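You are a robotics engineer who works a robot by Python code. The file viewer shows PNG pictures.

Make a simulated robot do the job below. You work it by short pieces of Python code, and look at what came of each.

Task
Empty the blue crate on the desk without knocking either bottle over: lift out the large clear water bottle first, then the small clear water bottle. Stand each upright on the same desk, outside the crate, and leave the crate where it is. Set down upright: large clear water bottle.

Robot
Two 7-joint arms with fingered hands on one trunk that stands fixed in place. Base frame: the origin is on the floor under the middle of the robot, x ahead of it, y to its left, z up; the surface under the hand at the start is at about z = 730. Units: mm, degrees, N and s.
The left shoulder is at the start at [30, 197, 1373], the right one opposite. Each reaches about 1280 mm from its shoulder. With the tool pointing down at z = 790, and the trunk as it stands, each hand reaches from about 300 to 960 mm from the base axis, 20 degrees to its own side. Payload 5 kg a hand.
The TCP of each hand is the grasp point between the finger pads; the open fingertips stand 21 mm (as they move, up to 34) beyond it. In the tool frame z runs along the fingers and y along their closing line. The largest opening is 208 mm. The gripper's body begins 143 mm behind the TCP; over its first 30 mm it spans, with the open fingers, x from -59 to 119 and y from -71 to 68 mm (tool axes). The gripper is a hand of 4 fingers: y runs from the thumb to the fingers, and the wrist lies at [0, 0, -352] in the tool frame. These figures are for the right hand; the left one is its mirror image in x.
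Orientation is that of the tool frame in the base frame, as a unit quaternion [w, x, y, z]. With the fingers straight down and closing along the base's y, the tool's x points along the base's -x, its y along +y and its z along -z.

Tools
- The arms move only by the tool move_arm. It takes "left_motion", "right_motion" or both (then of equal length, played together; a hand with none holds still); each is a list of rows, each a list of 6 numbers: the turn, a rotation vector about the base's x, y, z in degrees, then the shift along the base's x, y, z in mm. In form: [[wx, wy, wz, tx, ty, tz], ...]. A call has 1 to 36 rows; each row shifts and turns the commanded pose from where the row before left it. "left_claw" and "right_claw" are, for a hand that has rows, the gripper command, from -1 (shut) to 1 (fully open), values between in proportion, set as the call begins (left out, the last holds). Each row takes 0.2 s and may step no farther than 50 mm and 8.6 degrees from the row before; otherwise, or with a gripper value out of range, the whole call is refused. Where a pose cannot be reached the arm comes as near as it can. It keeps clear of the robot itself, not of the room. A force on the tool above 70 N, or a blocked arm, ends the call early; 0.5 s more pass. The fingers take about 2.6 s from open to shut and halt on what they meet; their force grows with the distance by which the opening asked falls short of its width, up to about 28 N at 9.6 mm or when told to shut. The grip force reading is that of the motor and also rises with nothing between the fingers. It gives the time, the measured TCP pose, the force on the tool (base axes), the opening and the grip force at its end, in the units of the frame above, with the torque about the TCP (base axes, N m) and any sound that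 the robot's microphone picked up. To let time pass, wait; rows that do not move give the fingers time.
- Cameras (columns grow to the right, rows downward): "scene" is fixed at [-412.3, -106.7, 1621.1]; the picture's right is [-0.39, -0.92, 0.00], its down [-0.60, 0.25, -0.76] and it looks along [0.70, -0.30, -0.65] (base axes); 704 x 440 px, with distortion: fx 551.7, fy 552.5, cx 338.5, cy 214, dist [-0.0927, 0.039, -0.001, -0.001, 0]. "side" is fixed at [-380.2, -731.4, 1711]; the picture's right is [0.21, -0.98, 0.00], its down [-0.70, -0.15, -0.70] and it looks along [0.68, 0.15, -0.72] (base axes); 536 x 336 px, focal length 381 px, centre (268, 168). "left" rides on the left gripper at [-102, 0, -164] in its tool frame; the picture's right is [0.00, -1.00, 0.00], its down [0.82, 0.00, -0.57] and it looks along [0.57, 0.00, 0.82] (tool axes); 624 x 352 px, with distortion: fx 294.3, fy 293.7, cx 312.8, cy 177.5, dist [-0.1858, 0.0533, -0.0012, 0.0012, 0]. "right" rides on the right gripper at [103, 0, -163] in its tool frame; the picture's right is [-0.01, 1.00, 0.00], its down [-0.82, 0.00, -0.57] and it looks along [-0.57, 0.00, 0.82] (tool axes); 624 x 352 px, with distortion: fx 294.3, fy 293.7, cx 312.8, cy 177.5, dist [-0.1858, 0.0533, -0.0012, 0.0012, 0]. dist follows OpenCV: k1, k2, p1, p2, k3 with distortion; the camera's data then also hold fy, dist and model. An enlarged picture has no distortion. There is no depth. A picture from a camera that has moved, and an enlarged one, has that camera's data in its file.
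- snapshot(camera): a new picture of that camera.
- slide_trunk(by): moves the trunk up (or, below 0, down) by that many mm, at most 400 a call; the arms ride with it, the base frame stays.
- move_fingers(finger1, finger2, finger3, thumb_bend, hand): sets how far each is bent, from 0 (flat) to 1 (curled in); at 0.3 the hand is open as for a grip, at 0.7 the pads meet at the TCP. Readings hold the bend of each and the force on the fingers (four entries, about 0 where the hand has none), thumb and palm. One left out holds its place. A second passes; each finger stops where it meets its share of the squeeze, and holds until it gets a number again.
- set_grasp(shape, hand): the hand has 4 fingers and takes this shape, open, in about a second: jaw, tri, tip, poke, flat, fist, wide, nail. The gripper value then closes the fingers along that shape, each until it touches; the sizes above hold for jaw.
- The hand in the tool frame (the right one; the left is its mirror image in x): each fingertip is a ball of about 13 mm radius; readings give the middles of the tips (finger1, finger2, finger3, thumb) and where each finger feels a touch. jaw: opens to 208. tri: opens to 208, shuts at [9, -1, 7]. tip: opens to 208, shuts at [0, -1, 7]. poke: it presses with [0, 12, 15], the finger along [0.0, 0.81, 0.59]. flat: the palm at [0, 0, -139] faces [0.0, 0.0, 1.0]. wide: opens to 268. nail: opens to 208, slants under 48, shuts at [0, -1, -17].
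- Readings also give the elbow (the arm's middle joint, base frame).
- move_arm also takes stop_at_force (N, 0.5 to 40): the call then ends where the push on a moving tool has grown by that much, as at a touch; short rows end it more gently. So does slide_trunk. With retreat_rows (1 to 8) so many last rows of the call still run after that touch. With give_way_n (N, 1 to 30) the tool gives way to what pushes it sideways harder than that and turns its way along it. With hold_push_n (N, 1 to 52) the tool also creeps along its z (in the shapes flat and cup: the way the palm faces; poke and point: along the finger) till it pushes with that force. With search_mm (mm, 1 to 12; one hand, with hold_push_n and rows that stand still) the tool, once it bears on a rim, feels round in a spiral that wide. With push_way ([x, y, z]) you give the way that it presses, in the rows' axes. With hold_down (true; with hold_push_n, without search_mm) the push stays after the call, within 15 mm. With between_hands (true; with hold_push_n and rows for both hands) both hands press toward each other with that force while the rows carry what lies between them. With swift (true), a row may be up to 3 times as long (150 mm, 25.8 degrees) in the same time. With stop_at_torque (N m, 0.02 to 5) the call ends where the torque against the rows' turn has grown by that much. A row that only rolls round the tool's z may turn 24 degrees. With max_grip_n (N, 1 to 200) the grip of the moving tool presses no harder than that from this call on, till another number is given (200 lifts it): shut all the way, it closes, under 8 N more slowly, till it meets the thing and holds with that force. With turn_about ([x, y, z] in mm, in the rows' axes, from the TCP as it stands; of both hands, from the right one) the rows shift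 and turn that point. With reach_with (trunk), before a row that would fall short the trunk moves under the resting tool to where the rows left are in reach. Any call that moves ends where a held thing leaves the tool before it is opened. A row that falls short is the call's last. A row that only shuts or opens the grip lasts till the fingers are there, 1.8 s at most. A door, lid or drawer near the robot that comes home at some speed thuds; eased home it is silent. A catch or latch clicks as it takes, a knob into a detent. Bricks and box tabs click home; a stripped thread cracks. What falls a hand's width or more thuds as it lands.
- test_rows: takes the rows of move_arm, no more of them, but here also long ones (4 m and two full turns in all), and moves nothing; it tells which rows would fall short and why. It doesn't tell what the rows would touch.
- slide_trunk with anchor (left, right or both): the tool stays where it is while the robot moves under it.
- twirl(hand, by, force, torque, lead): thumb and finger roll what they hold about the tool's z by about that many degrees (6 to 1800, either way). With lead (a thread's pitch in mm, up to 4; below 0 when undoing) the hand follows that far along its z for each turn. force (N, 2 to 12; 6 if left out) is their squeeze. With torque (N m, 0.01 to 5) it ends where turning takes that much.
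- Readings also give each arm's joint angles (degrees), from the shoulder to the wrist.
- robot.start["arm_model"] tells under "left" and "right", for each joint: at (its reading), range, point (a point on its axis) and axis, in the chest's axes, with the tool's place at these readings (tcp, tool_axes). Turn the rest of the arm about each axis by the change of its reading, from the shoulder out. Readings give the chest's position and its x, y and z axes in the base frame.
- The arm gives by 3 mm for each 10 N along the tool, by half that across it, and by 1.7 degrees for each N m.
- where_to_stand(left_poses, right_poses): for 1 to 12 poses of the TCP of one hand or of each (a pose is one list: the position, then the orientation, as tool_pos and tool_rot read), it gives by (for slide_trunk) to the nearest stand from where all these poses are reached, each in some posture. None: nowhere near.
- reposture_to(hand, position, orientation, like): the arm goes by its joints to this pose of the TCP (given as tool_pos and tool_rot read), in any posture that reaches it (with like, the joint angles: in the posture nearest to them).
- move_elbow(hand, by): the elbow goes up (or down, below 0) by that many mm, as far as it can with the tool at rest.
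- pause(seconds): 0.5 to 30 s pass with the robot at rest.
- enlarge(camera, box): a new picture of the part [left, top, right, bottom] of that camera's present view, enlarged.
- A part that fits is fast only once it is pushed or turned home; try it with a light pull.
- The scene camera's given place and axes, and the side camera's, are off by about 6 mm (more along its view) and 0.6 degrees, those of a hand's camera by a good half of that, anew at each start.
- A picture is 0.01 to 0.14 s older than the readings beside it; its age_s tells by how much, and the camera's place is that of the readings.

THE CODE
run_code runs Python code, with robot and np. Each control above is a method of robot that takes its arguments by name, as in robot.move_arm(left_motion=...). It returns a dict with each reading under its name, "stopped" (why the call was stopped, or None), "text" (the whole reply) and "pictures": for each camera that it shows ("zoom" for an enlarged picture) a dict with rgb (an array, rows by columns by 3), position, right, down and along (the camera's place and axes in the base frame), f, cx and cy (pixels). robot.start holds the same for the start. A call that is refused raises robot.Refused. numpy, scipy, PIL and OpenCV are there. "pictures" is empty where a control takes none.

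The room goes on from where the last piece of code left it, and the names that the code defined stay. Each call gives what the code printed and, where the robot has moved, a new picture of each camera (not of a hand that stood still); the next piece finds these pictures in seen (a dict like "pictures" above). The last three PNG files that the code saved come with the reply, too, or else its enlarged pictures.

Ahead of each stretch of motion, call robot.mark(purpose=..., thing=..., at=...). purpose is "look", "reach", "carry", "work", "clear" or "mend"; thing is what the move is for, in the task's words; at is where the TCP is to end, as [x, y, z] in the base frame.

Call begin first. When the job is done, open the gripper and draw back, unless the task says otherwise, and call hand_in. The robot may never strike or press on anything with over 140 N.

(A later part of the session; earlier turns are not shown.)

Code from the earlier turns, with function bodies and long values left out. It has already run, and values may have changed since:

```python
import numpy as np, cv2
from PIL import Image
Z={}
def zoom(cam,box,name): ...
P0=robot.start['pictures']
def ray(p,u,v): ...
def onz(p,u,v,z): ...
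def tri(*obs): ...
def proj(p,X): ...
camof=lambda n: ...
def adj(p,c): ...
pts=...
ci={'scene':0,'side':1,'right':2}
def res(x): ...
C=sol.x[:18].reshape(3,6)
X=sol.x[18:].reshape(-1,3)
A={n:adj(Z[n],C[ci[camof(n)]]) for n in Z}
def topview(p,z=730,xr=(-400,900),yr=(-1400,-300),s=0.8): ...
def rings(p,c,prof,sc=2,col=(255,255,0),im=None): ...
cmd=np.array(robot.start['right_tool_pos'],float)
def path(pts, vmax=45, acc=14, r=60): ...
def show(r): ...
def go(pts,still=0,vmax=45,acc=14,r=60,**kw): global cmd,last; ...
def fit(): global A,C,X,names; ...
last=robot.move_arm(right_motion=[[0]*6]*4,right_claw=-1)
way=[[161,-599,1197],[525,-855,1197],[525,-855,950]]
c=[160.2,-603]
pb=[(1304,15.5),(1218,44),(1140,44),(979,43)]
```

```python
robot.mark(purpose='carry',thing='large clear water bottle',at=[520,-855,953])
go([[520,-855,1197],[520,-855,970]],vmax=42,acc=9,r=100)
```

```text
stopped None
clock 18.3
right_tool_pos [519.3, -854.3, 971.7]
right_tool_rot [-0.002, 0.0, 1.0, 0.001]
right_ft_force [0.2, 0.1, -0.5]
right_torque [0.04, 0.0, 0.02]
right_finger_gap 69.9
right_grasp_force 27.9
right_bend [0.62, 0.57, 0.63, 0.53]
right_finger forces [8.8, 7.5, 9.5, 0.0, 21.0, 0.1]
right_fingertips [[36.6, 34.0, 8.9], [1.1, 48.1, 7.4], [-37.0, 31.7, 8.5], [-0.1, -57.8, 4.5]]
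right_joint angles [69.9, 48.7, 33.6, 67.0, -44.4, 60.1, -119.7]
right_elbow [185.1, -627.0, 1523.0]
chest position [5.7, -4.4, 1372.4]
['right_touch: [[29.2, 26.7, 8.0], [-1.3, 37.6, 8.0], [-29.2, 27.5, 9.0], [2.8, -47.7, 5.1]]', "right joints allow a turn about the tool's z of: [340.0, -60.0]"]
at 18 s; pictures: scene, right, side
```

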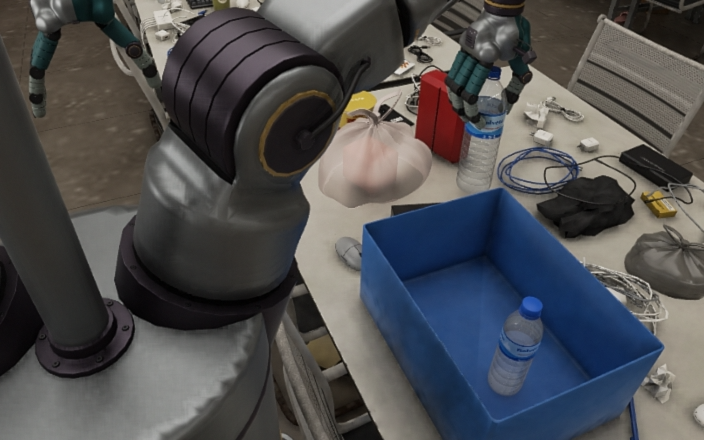

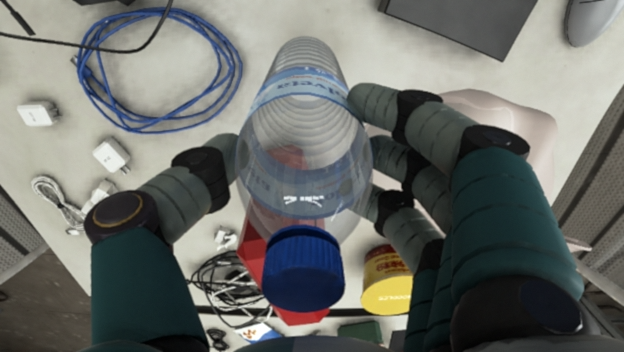

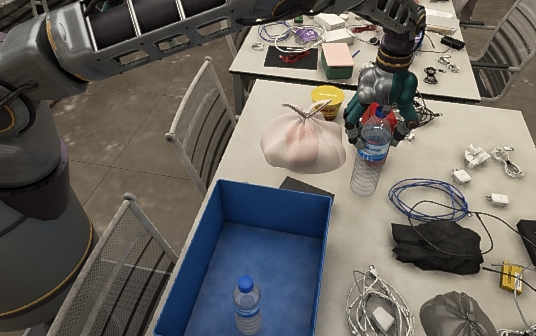

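```python
last=robot.move_arm(right_motion=[[0,0,0,0,0,-4]]*2+[[0,0,0,0,0,-2]]*10,stop_at_force=2.5,max_grip_n=12);show(last)
zoom('side',[330,95,410,205],'zd9')
zoom('scene',[440,55,530,205],'zs8')
```

```text
stopped stopped in row 9 (right hand): the force on the tool changed by as much as was asked; the commanded pose now lies on the row's line, as far along as the tool got
clock 20.5
right_tool_pos [518.1, -853.0, 955.1]
right_tool_rot [-0.002, 0.0, 1.0, 0.001]
right_ft_force [0.2, 0.0, -0.6]
right_torque [-0.02, 0.02, 0.01]
right_finger_gap 70.4
right_grasp_force 12.5
right_bend [0.62, 0.56, 0.62, 0.53]
right_finger forces [5.5, 3.8, 6.5, 0.1, 9.0, 0.0]
right_fingertips [[36.9, 34.9, 8.1], [1.1, 48.1, 7.4], [-36.9, 33.3, 8.0], [0.7, -59.2, 5.6]]
right_joint angles [69.7, 49.9, 33.0, 66.8, -44.8, 59.1, -119.6]
right_elbow [187.7, -628.6, 1509.8]
chest position [5.7, -4.4, 1372.4]
['right_touch: [[30.0, 27.9, 7.7], [-1.6, 39.5, 7.3], [-27.9, 28.1, 7.7], [2.8, -46.7, 5.0]]', "right joints allow a turn about the tool's z of: [340.0, -60.0]", "stopped in row 9 (right hand): the force on the tool changed by as much as was asked; the commanded pose now lies on the row's line, as far along as the tool got"]
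zd9 {'position': array([-380.2, -731.4, 1711. ]), 'right': array([ 0.2085, -0.978 ,  0.    ]), 'down': array([-0.6998, -0.1492, -0.6986]), 'along': array([ 0.6832,  0.1457, -0.7155]), 'f': 1162.4, 'cx': -43.6, 'cy': 223.0, 'age_s': 0.079, 'rgb': (336, 536, 3)}
zs8 {'position': array([-412.3, -106.7, 1621.1]), 'right': array([-0.3908, -0.9205,  0.    ]), 'down': array([-0.5992,  0.2544, -0.7591]), 'along': array([ 0.6987, -0.2967, -0.6509]), 'f': 1597.0, 'cx': -78.0, 'cy': 467.7, 'age_s': 0.072, 'rgb': (442, 704, 3)}
at 20 s; pictures: scene, right, side, zd9.png, zs8.png
```

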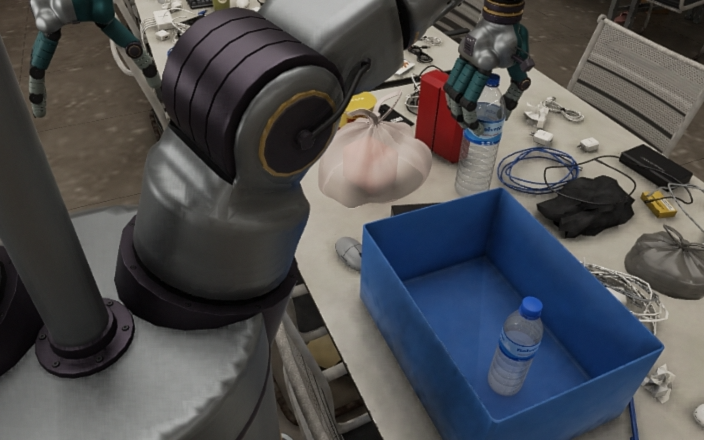

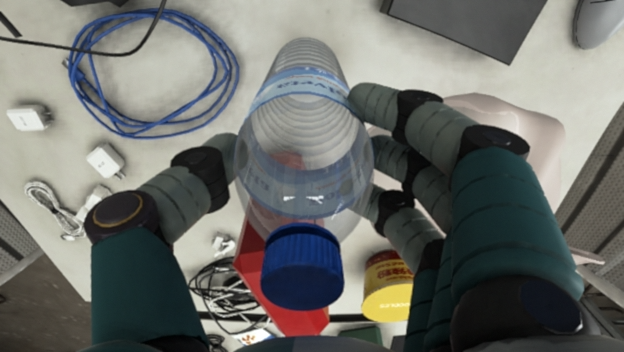

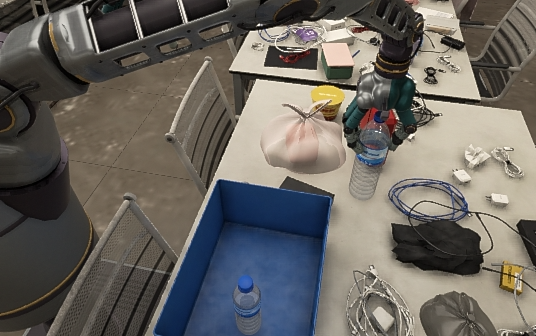

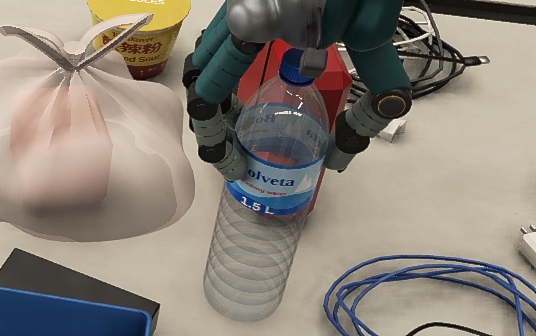

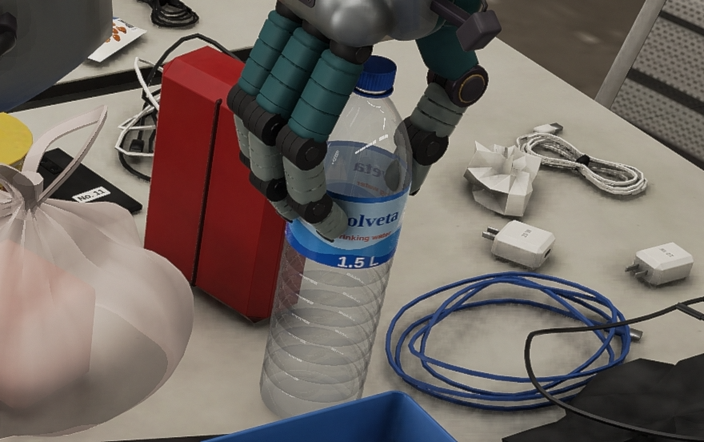

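```python
cmd=np.array(last['right_tool_pos'],float)
robot.mark(purpose='clear',thing='large clear water bottle',at=[518,-853,1120])
last=robot.move_arm(right_motion=[[0]*6],right_claw=0.4);show(last)
```

```text
stopped None
clock 22.5
right_tool_pos [518.9, -854.0, 954.8]
right_tool_rot [-0.002, 0.0, 1.0, 0.001]
right_ft_force [0.3, -0.4, 0.1]
right_torque [0.02, 0.02, -0.02]
right_finger_gap 145.9
right_grasp_force 0.1
right_bend [0.42, 0.42, 0.42, 0.42]
right_finger forces [0.0, 0.1, 0.0, 0.1, 0.0, 0.1]
right_fingertips [[37.3, 85.8, 7.9], [-0.2, 84.9, 8.7], [-37.4, 85.5, 8.5], [0.4, -89.4, 6.0]]
right_joint angles [69.7, 50.0, 33.0, 66.8, -44.8, 59.0, -119.6]
right_elbow [186.4, -631.8, 1513.2]
chest position [5.7, -4.3, 1372.4]
["right joints allow a turn about the tool's z of: [340.0, -60.0]"]
at 23 s; pictures: scene, right, side
```

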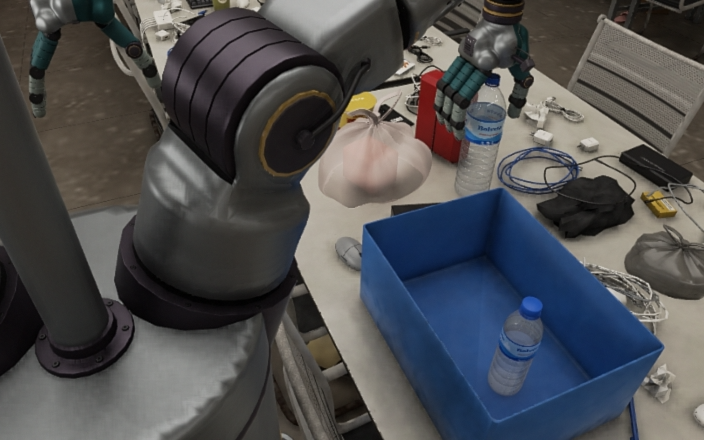

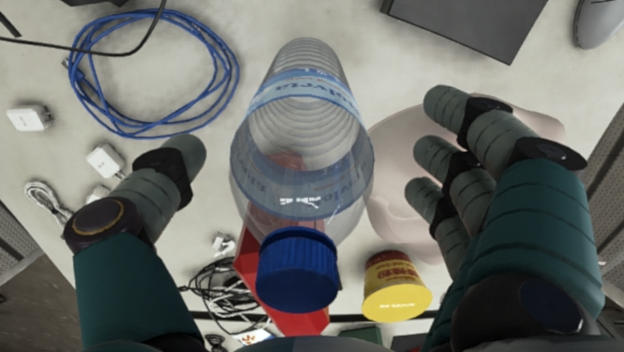

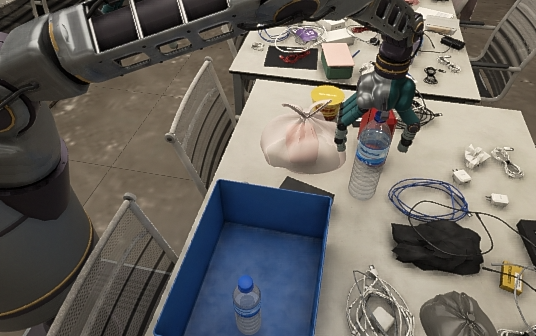

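```python
cmd=np.array([519,-854,954.])
way=[[519,-854,1125],[0,-598,1085],[0,-598,1010]]
rows,W=path(way,45,12,[60,60]);print(len(rows));print(W.round())
t=robot.test_rows(right_motion=rows+[[0,0,0,0,0,-140],[0,0,0,0,0,240],[370,0,0,0,0,0][::-1][:0]+[0,0,0,370,-262,0],[0,0,0,0,0,-245]]);print(t['text'])
if 'every row is in reach' in t['text']:
    robot.mark(purpose='reach',thing='small clear water bottle',at=[0,-598,872])
    go(way,vmax=45,acc=12,r=[60,60])
    zoom('right',[240,10,380,170],'zr6')
```

```text
21
[[ 519. -854.  954.]
 [ 519. -854.  965.]
 [ 519. -854.  988.]
 [ 519. -854. 1023.]
 [ 519. -854. 1066.]
 [ 508. -849. 1106.]
 [ 474. -832. 1121.]
 [ 435. -813. 1119.]
 [ 397. -794. 1116.]
 [ 358. -775. 1113.]
 [ 320. -756. 1110.]
 [ 282. -737. 1107.]
 [ 243. -718. 1104.]
 [ 205. -699. 1101.]
 [ 166. -680. 1098.]
 [ 128. -661. 1095.]
 [  90. -642. 1092.]
 [  51. -623. 1089.]
 [  16. -606. 1074.]
 [   2. -599. 1044.]
 [   0. -598. 1021.]
 [   0. -598. 1010.]]
every row is in reach
right fingertips at the last pose, as now bent (base frame): [[333.0, -774.0, 857.0], [370.0, -775.0, 857.0], [407.0, -775.0, 857.0], [369.0, -950.0, 859.0]]
stopped None
clock 31.1
right_tool_pos [1.9, -598.1, 1011.5]
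right_tool_rot [0.0, -0.001, 1.0, 0.003]
right_ft_force [-0.3, -0.3, 0.7]
right_torque [-0.01, -0.05, 0.01]
right_finger_gap 145.5
right_grasp_force 0.0
right_bend [0.42, 0.42, 0.42, 0.42]
right_finger forces [0.0, 0.0, 0.0, 0.0, 0.0, 0.1]
right_fingertips [[37.3, 85.8, 7.9], [-0.2, 84.9, 8.7], [-37.4, 85.5, 8.5], [0.3, -87.3, 4.9]]
right_joint angles [-27.9, -12.1, -118.5, 139.6, -34.2, 17.1, -151.7]
right_elbow [-56.5, -439.6, 1778.7]
chest position [2.7, -3.2, 1372.9]
["right joints allow a turn about the tool's z of: [350.0, -60.0]"]
zr6 {'position': array([-101.6, -598.5, 1174. ]), 'right': array([0.0053, 1.    , 0.0016]), 'down': array([ 0.8207, -0.0053,  0.5713]), 'along': array([ 0.5713, -0.0017, -0.8208]), 'f': 595.3, 'cx': 318.6, 'cy': 365.3, 'age_s': 0.071, 'rgb': (350, 624, 3)}
at 31 s; pictures: scene, right, side, zr6.png
```

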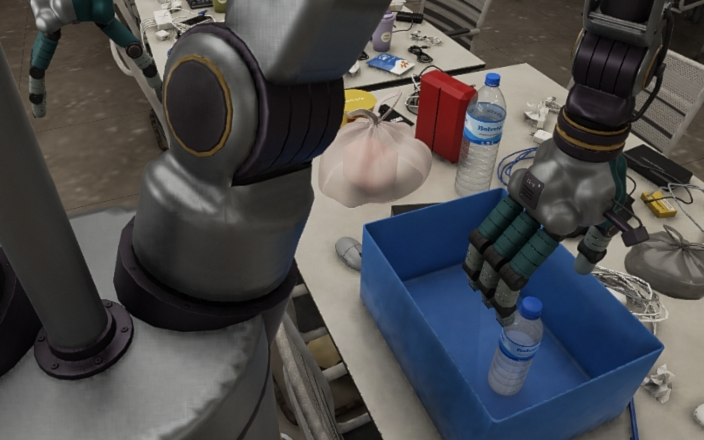

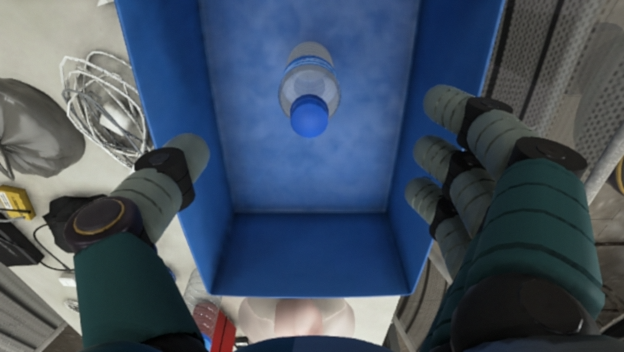

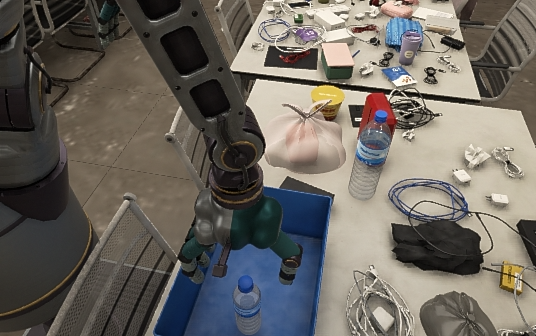

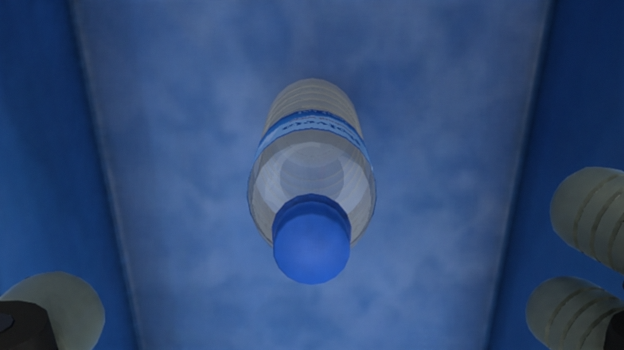

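```python
pts['smallcap'].append(('zr6',311.5,248.5,2))
fit()
SM=X[1].copy()
ps=[(round(SM[2]),15.5),(890,31.5),(845,31.5),(740,31)]
Image.fromarray(rings(A['zr6'],SM,ps)).save('r_zr6.png')
way=[[0,-598,868],[0,-598,1105],[365,-862,1105],[365,-862,860]]
rows,W=path(way,40,12,[1,30,80]);print(len(rows))
print(robot.test_rows(right_motion=rows[:36])['text'])
```

```text
[[ 8.28  4.72 -1.73  0.   -0.31  0.57]
 [ 0.93 -1.37 -0.1   0.39 -0.06 -0.03]
 [ 2.41  2.6   3.64  0.06 -0.02  0.11]] 13.691322610454447
bigcap [ 160.3 -599.2 1064.8] [1.7 1.3 1.9]
smallcap [-8.000e-01 -5.981e+02  9.551e+02] [1.8 1.4 2.5]
FL [ 298.3 -443.6  929.1] [2.9 1.7 3.3]
FR [ 294.  -755.4  930.9] [1.8 1.6 2.1]
BL [-136.  -440.9  928.1] [2.2 2.  3.9]
clothA [ 371.8 -950.   765.6] [3.  2.2 4. ]
cabB [  252.  -1181.5   789.6] [2.4 3.2 4.2]
cabG [  270.8 -1208.7   787.4] [2.6 3.5 4.3]
usb [ 229.4 -897.4  738.4] [3.5 2.4 8.1]
boxc [ 495.9 -609.8  772.7] [4.8 2.1 5.1]
[-0.1  0.3 -0.  -0.7 -0.2 -0.2  0.1 -0.2  0.2  0.6  0.5  0.5  0.   0.3
  0.8 -0.5  0.4 -0.2 -0.  -0.9 -0.5  0.6 -0.1  0.7  0.  -1.2 -0.2 -0.4
 -0.1  0.4  0.1  0.8  0.3  0.5  0.2 -0.4 -0.6 -0.1 -0.7  0.3 -0.1  0.6
 -0.3  0.3 -0.2  0.2  0.  -0.1  0.2  0.1  0.2  0.1  0.6 -0.3  0.6 -0.8
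  0.3  0.4  0.8  0.3 -0.3 -0.  -0.4 -0.3  0.  -1.7  0.2  0.   0.3 -0.3
 -0.8  0.3 -0.8 -0.1]
29
every row is in reach
right fingertips at the last pose, as now bent (base frame): [[327.0, -776.0, 853.0], [364.0, -777.0, 852.0], [401.0, -777.0, 852.0], [364.0, -950.0, 855.0]]
at 31 s; pictures: scene, side, r_zr6.png
```

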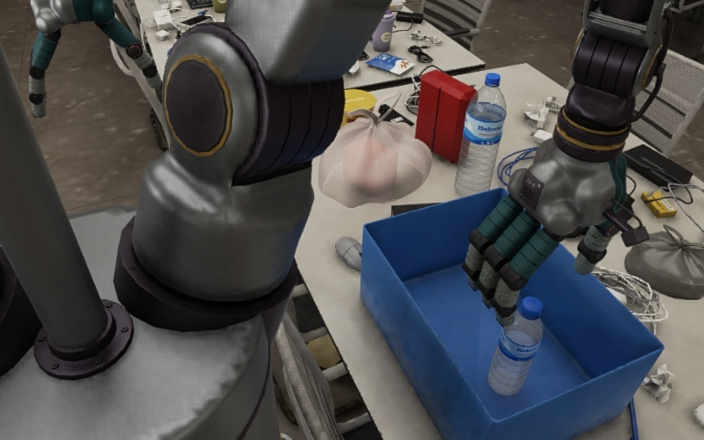

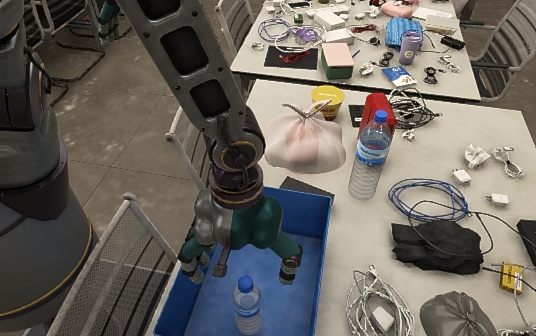

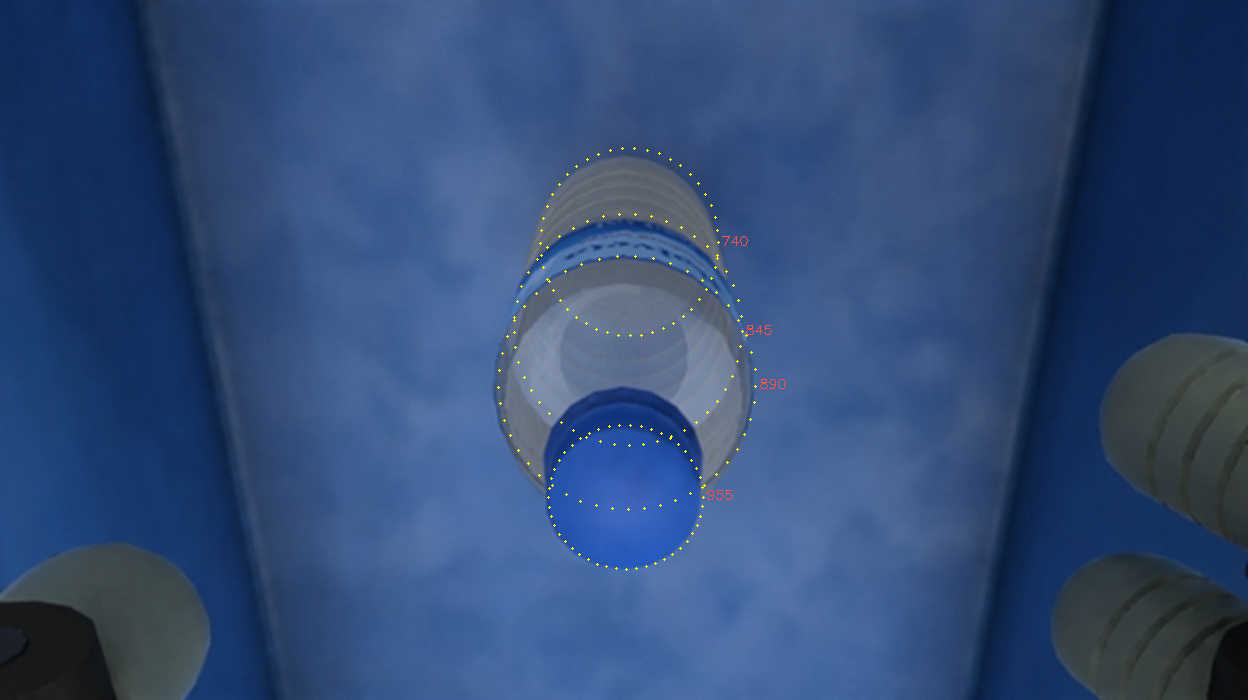

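```python
robot.mark(purpose='reach',thing='small clear water bottle',at=[0,-597,874])
go([[-0.5,-596.5,873]],vmax=30,acc=11,right_claw=0.1)
```

```text
stopped None
clock 33.1
right_tool_pos [-1.6, -596.7, 875.2]
right_tool_rot [-0.001, -0.001, 1.0, 0.002]
right_ft_force [0.1, -0.6, -0.7]
right_torque [0.01, -0.02, -0.01]
right_finger_gap 115.3
right_grasp_force 0.0
right_bend [0.48, 0.48, 0.48, 0.48]
right_finger forces [0.0, 0.0, 0.0, 0.0, 0.1, 0.1]
right_fingertips [[36.3, 70.0, 9.2], [0.2, 70.3, 8.3], [-36.7, 70.0, 7.7], [0.2, -73.1, 6.7]]
right_joint angles [-43.8, -36.2, -132.1, 136.4, -100.2, 23.3, -92.4]
right_elbow [-168.2, -545.2, 1638.3]
chest position [2.7, -3.1, 1371.2]
["right joints allow a turn about the tool's z of: [280.0, -90.0]"]
at 33 s; pictures: scene, right, side
```

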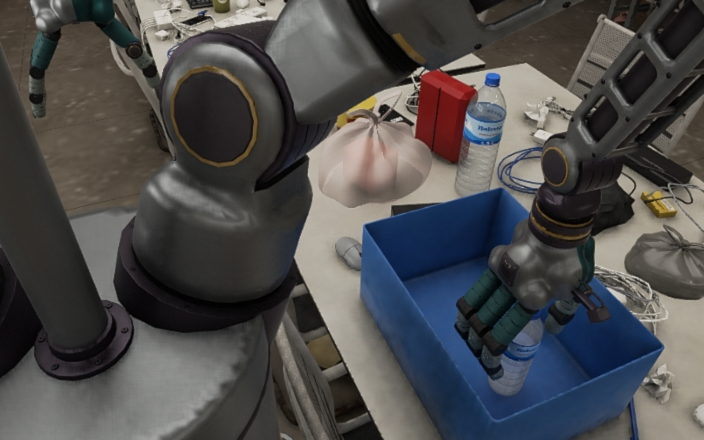

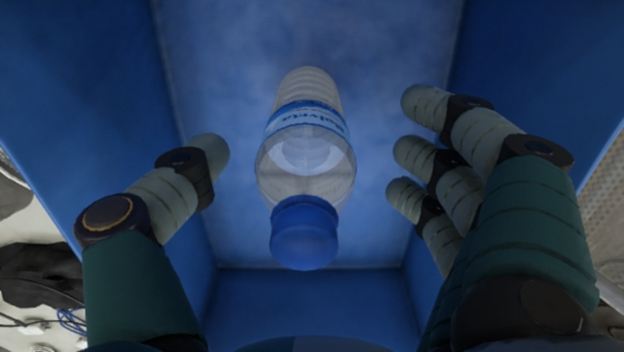

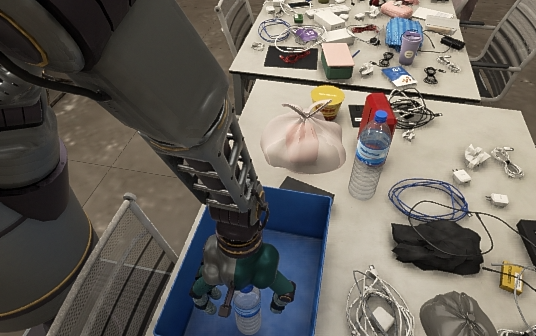

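```python
last=robot.move_arm(right_motion=[[0]*6]*12,right_claw=-1,max_grip_n=16);show(last)
```

```text
stopped None
clock 38.0
right_tool_pos [-1.6, -595.0, 875.2]
right_tool_rot [-0.001, -0.001, 1.0, 0.003]
right_ft_force [-0.2, 1.7, -0.3]
right_torque [0.09, 0.03, 0.03]
right_finger_gap 42.5
right_grasp_force 16.5
right_bend [0.71, 0.61, 0.7, 0.56]
right_finger forces [6.2, 3.5, 5.5, 0.1, 13.9, 0.1]
right_fingertips [[36.6, 9.1, 9.1], [-0.7, 36.6, 8.7], [-36.4, 14.3, 8.9], [0.7, -50.7, 4.8]]
right_joint angles [-43.9, -36.2, -132.1, 136.4, -100.1, 23.3, -92.5]
right_elbow [-168.6, -544.5, 1639.3]
chest position [2.6, -3.1, 1371.2]
['right_touch: [[27.4, 4.3, 9.5], [-1.0, 24.8, 7.9], [-26.1, 9.6, 7.6], [-1.8, -37.7, 5.2]]', "right joints allow a turn about the tool's z of: [280.0, -90.0]"]
at 38 s; pictures: scene, right, side
```

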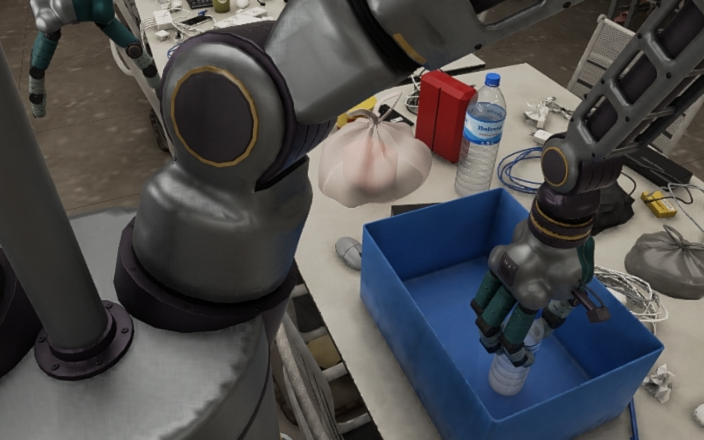

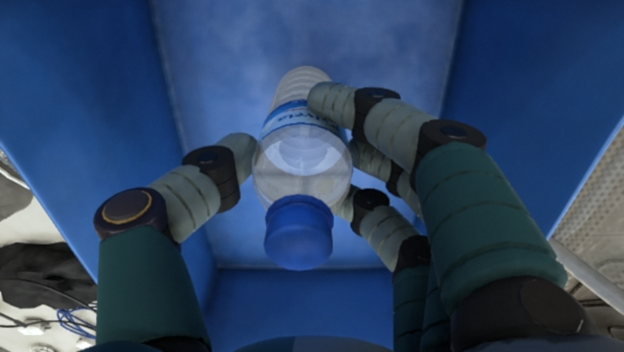

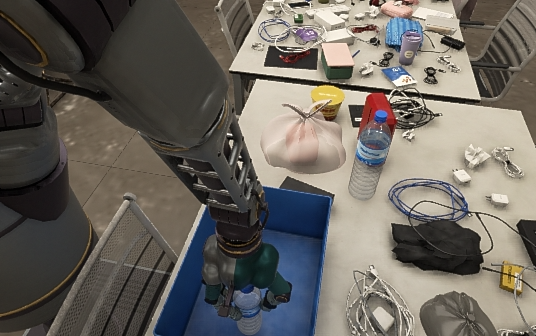

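```python
way=[[-0.5,-596.5,1110],[370,-862,1110],[370,-862,862]]
rows,W=path(way,40,12,[1,80]);t=robot.test_rows(right_motion=rows[:36]);print(t['text'])
if 'every row is in reach' in t['text']:
    robot.mark(purpose='carry',thing='small clear water bottle',at=[370,-862,870])
    go([[-0.5,-596.5,1110]],vmax=32,acc=8)
```

```text
every row is in reach
right fingertips at the last pose, as now bent (base frame): [[333.0, -853.0, 854.0], [370.0, -826.0, 855.0], [407.0, -848.0, 853.0], [370.0, -912.0, 858.0]]
stopped None
clock 41.2
right_tool_pos [-1.2, -596.0, 1110.2]
right_tool_rot [-0.001, -0.001, 1.0, 0.003]
right_ft_force [-1.0, -0.5, -5.7]
right_torque [0.02, -0.03, -0.03]
right_finger_gap 42.0
right_grasp_force 16.6
right_bend [0.71, 0.61, 0.7, 0.56]
right_finger forces [6.4, 3.1, 5.8, 0.1, 13.7, 0.0]
right_fingertips [[36.6, 9.1, 9.1], [-0.7, 36.6, 8.7], [-36.4, 14.3, 8.9], [0.7, -50.7, 4.8]]
right_joint angles [10.3, -30.7, -68.0, 138.4, -49.8, 43.3, -135.9]
right_elbow [-201.7, -340.7, 1767.7]
chest position [2.8, -2.8, 1372.4]
['right_touch: [[26.1, 4.5, 8.8], [-1.1, 25.0, 8.3], [-27.3, 8.4, 8.0], [-1.5, -37.5, 4.7]]', "right joints allow a turn about the tool's z of: [360.0, -50.0]"]
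at 41 s; pictures: scene, right, side
```

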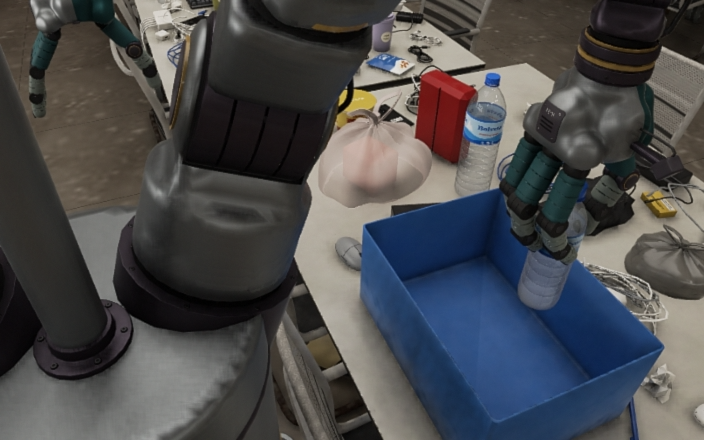

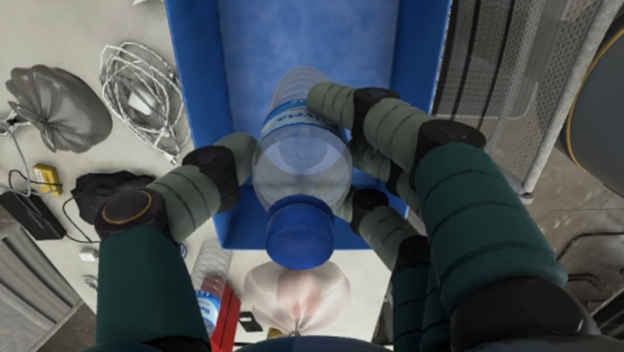

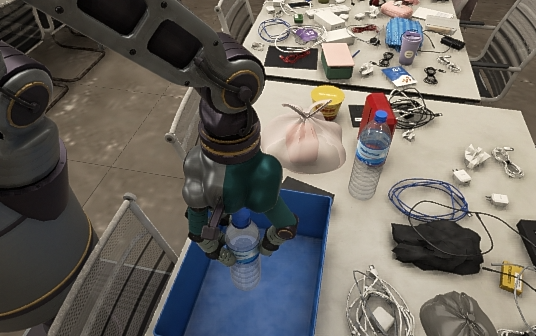

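```python
robot.mark(purpose='carry',thing='small clear water bottle',at=[370,-862,870])
go([[370,-862,1110],[370,-862,884]],vmax=38,acc=8,r=70)
```

```text
stopped None
clock 46.7
right_tool_pos [371.4, -863.3, 883.2]
right_tool_rot [-0.001, -0.001, 1.0, 0.003]
right_ft_force [-0.1, -0.1, -4.5]
right_torque [0.06, -0.01, -0.01]
right_finger_gap 42.0
right_grasp_force 16.1
right_bend [0.71, 0.61, 0.7, 0.56]
right_finger forces [6.5, 3.7, 7.2, 0.1, 13.9, 0.0]
right_fingertips [[36.6, 9.1, 9.1], [-0.7, 36.6, 8.7], [-37.6, 13.3, 8.3], [0.7, -50.7, 4.8]]
right_joint angles [-86.0, -55.3, -126.2, 81.4, -66.2, 56.9, -114.1]
right_elbow [35.4, -668.9, 1468.1]
chest position [4.8, -4.8, 1371.3]
['right_touch: [[27.2, 4.0, 9.3], [-0.6, 25.4, 7.6], [-27.2, 9.7, 7.5], [-2.7, -38.8, 5.0]]', "right joints allow a turn about the tool's z of: [290.0, -60.0]"]
at 47 s; pictures: scene, right, side
```

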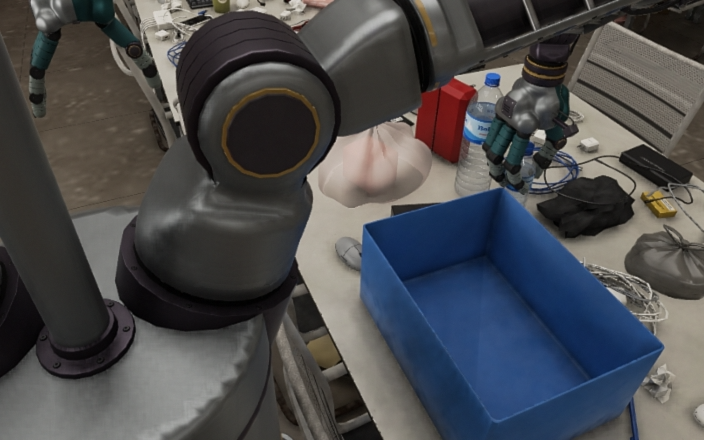

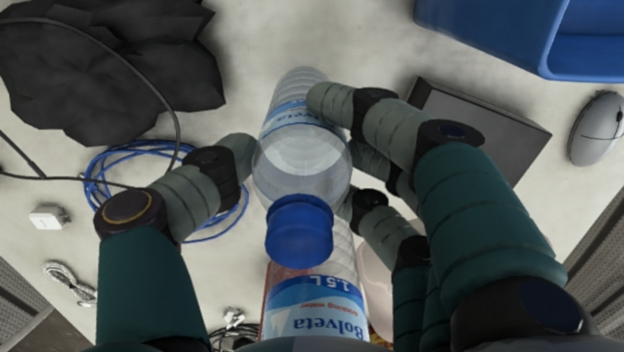

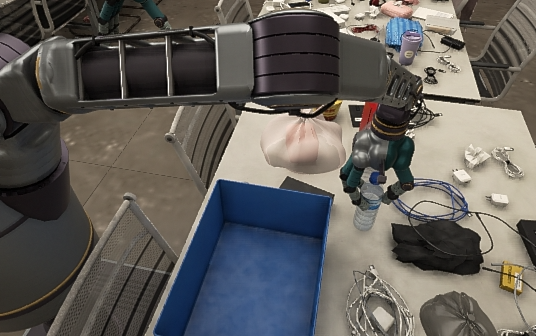

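```python
last=robot.move_arm(right_motion=[[0,0,0,0,0,-3]]*2+[[0,0,0,0,0,-2]]*9,stop_at_force=4.5);show(last)
```

```text
stopped stopped in row 8 (right hand): the force on the tool changed by as much as was asked; the commanded pose now lies on the row's line, as far along as the tool got
clock 48.9
right_tool_pos [369.8, -862.6, 870.7]
right_tool_rot [-0.001, -0.001, 1.0, 0.003]
right_ft_force [0.0, -0.2, -4.6]
right_torque [0.0, -0.01, 0.01]
right_finger_gap 41.9
right_grasp_force 15.8
right_bend [0.71, 0.62, 0.7, 0.56]
right_finger forces [6.7, 3.8, 7.5, 0.0, 14.8, 0.0]
right_fingertips [[36.6, 9.1, 9.1], [-0.2, 35.1, 8.5], [-37.6, 13.3, 8.3], [0.7, -50.7, 4.8]]
right_joint angles [-86.4, -56.4, -126.6, 80.7, -66.9, 56.5, -114.0]
right_elbow [38.0, -671.4, 1461.3]
chest position [4.8, -4.7, 1371.2]
['right_touch: [[27.0, 4.2, 9.0], [0.2, 24.3, 6.6], [-28.2, 9.3, 8.0], [-0.7, -37.7, 5.4]]', "right joints allow a turn about the tool's z of: [290.0, -60.0]", "stopped in row 8 (right hand): the force on the tool changed by as much as was asked; the commanded pose now lies on the row's line, as far along as the tool got"]
at 49 s; pictures: scene, right, side
```

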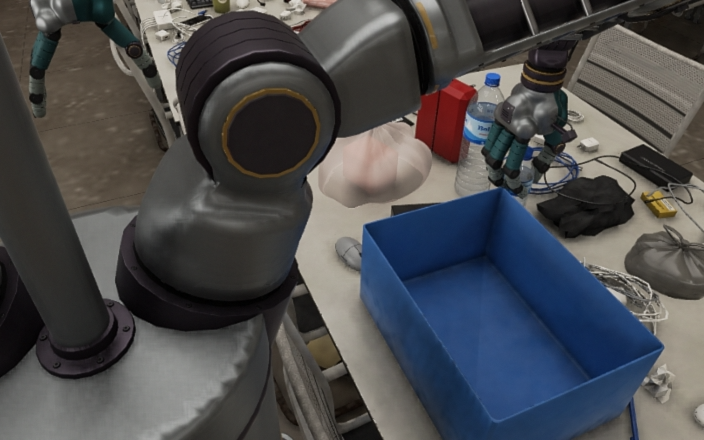

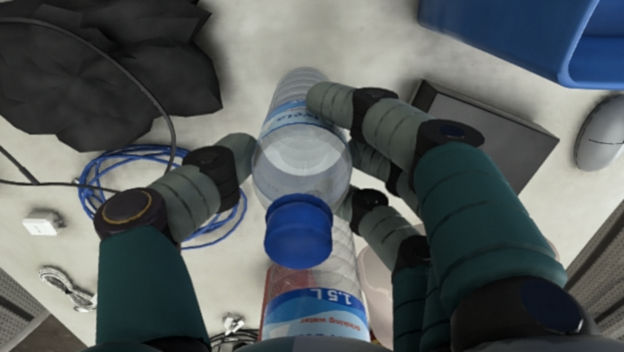

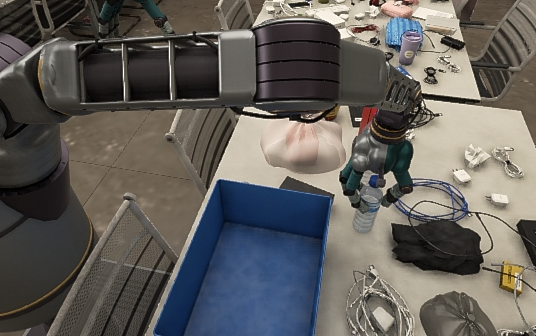

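```python
last=robot.move_arm(right_motion=[[0,0,0,0,0,-1.5],[0]*6,[0]*6]);show(last);print(last.get('right_mean force'))
if last['right_ft_force'][2]>-3:
    robot.mark(purpose='clear',thing='small clear water bottle',at=[370,-862,1010])
    last=robot.move_arm(right_motion=[[0]*6],right_claw=0.1);show(last)
```

```text
stopped None
clock 49.5
right_tool_pos [370.3, -862.7, 870.5]
right_tool_rot [-0.001, -0.001, 1.0, 0.002]
right_ft_force [0.0, -0.6, -0.4]
right_torque [-0.01, 0.03, -0.02]
right_finger_gap 41.9
right_grasp_force 16.3
right_bend [0.71, 0.62, 0.7, 0.56]
right_finger forces [6.7, 3.8, 7.4, 0.0, 15.3, 0.0]
right_fingertips [[36.9, 8.4, 8.4], [-0.2, 35.6, 6.7], [-37.6, 13.3, 8.3], [0.7, -50.7, 4.8]]
right_joint angles [-86.4, -56.5, -126.6, 80.7, -67.0, 56.5, -114.0]
right_elbow [37.2, -671.5, 1457.9]
chest position [4.6, -4.4, 1371.3]
['right_touch: [[27.1, 3.9, 9.1], [-0.3, 25.6, 6.5], [-28.6, 9.1, 8.0], [-2.3, -38.6, 4.8]]', "right joints allow a turn about the tool's z of: [290.0, -60.0]"]
[0.21, -0.59, 0.01]
stopped None
clock 52.2
right_tool_pos [370.8, -862.2, 870.9]
right_tool_rot [-0.001, -0.001, 1.0, 0.002]
right_ft_force [-0.5, -0.6, 0.0]
right_torque [0.01, 0.02, 0.01]
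right_finger_gap 120.4
right_grasp_force 0.0
right_bend [0.48, 0.48, 0.48, 0.45]
right_finger forces [0.0, 0.1, 0.0, 0.1, 0.1, 0.0]
right_fingertips [[36.8, 69.3, 8.3], [0.5, 70.4, 8.7], [-36.8, 70.2, 8.6], [0.0, -81.7, 5.4]]
right_joint angles [-86.4, -56.5, -126.6, 80.8, -67.1, 56.5, -113.8]
right_elbow [39.4, -666.8, 1460.2]
chest position [4.6, -4.3, 1371.3]
["right joints allow a turn about the tool's z of: [290.0, -60.0]"]
at 52 s; pictures: scene, right, side
```

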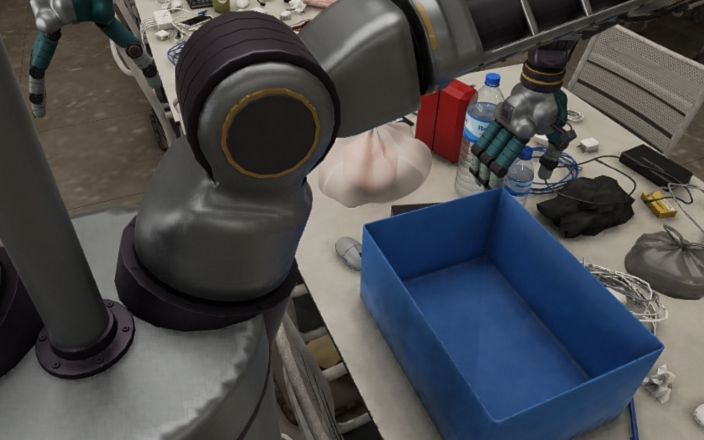

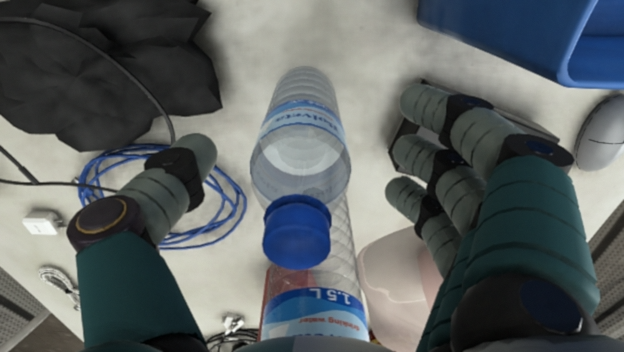

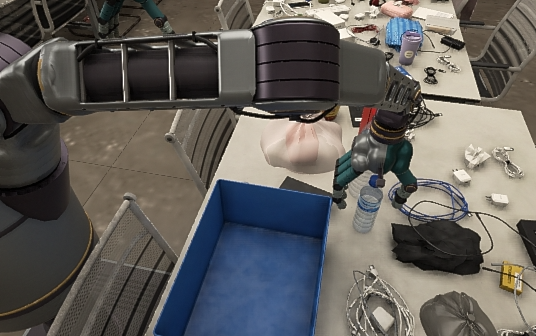

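```python
cmd=np.array([370.5,-862.3,870.])
robot.mark(purpose='clear',thing='small clear water bottle',at=[290,-862,1110])
go([[370.5,-862.3,1030],[290,-862,1110]],vmax=36,acc=12,r=40,right_claw=1)
zoom('side',[320,95,440,250],'zd10')
zoom('scene',[440,60,580,230],'zs9')
a=P0['scene']['rgb'].astype(int);b=robot.snapshot(camera='scene')['pictures']['scene']['rgb'].astype(int)
c=P0['side']['rgb'].astype(int);d=robot.snapshot(camera='side')['pictures']['side']['rgb'].astype(int)
D=np.zeros((440,704+536,3),np.uint8);D[:,:704]=np.clip(abs(a-b)*3,0,255);D[:336,704:]=np.clip(abs(c-d)*3,0,255)
Image.fromarray(D).save('diff.png')
```

```text
stopped None
clock 54.8
right_tool_pos [288.2, -861.0, 1108.1]
right_tool_rot [0.0, 0.0, 1.0, 0.0]
right_ft_force [0.2, -0.1, 1.0]
right_torque [0.01, 0.01, -0.03]
right_finger_gap 207.9
right_grasp_force 0.0
right_bend [0.3, 0.3, 0.3, 0.3]
right_finger forces [0.0, 0.0, 0.1, 0.1, 0.0, 0.0]
right_fingertips [[37.2, 117.2, 8.8], [-0.2, 118.0, 9.1], [-37.8, 116.9, 9.5], [0.0, -118.9, 6.4]]
right_joint angles [-68.6, -37.1, -111.0, 89.7, -52.2, 65.7, -123.3]
right_elbow [-44.0, -600.5, 1619.5]
chest position [4.6, -4.9, 1371.8]
["right joints allow a turn about the tool's z of: [310.0, -50.0]"]
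zd10 {'position': array([-380.2, -731.4, 1711. ]), 'right': array([ 0.2085, -0.978 ,  0.    ]), 'down': array([-0.6998, -0.1492, -0.6986]), 'along': array([ 0.6832,  0.1457, -0.7155]), 'f': 824.9, 'cx': 25.2, 'cy': 158.2, 'age_s': 0.088, 'rgb': (336, 536, 3)}
zs9 {'position': array([-412.3, -106.7, 1621.1]), 'right': array([-0.3908, -0.9205,  0.    ]), 'down': array([-0.5992,  0.2544, -0.7591]), 'along': array([ 0.6987, -0.2967, -0.6509]), 'f': 1402.8, 'cx': -92.3, 'cy': 399.8, 'age_s': 0.081, 'rgb': (442, 704, 3)}
at 55 s; pictures: scene, right, side, zd10.png, zs9.png, diff.png
```

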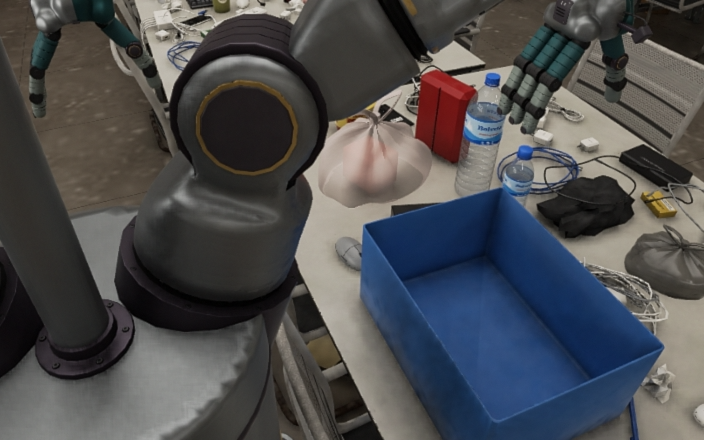

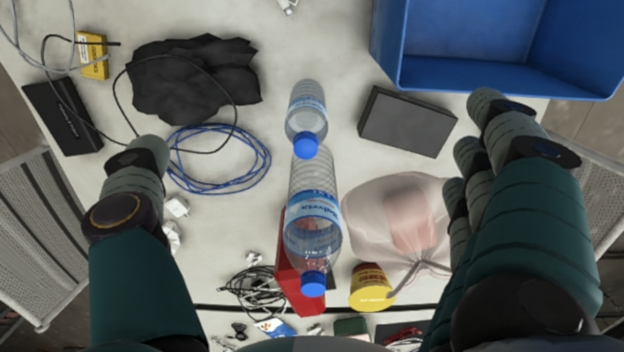

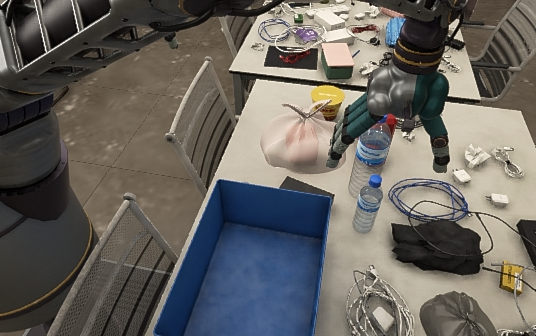

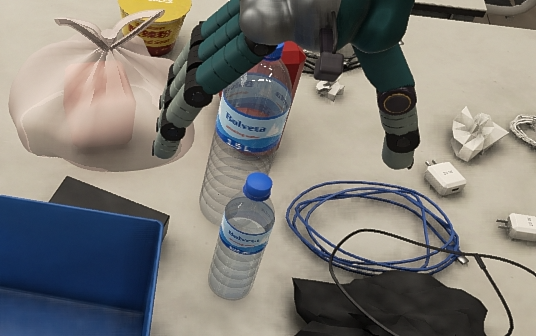

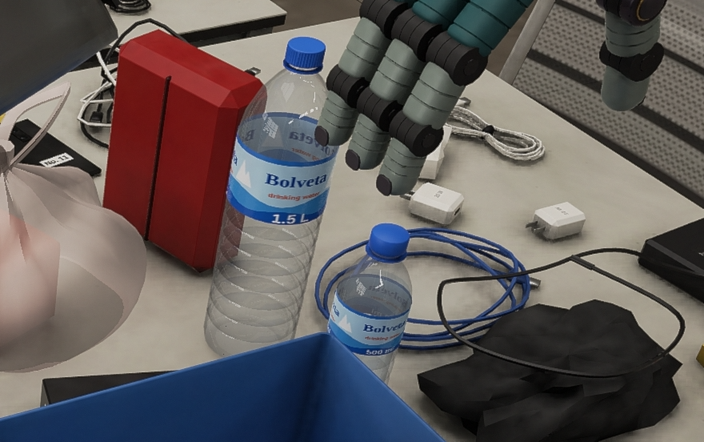

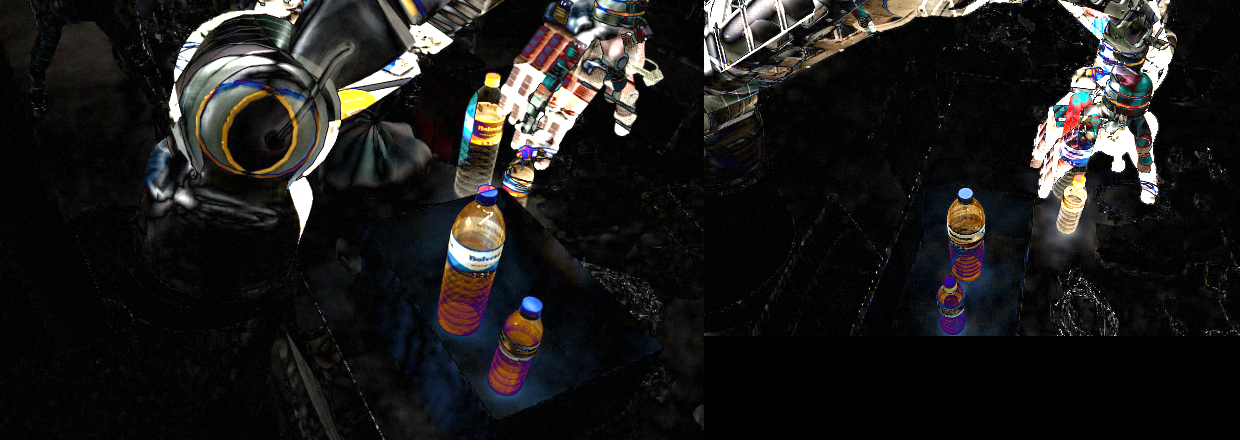

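Request:
hand_in()

```text
Handed in.
```

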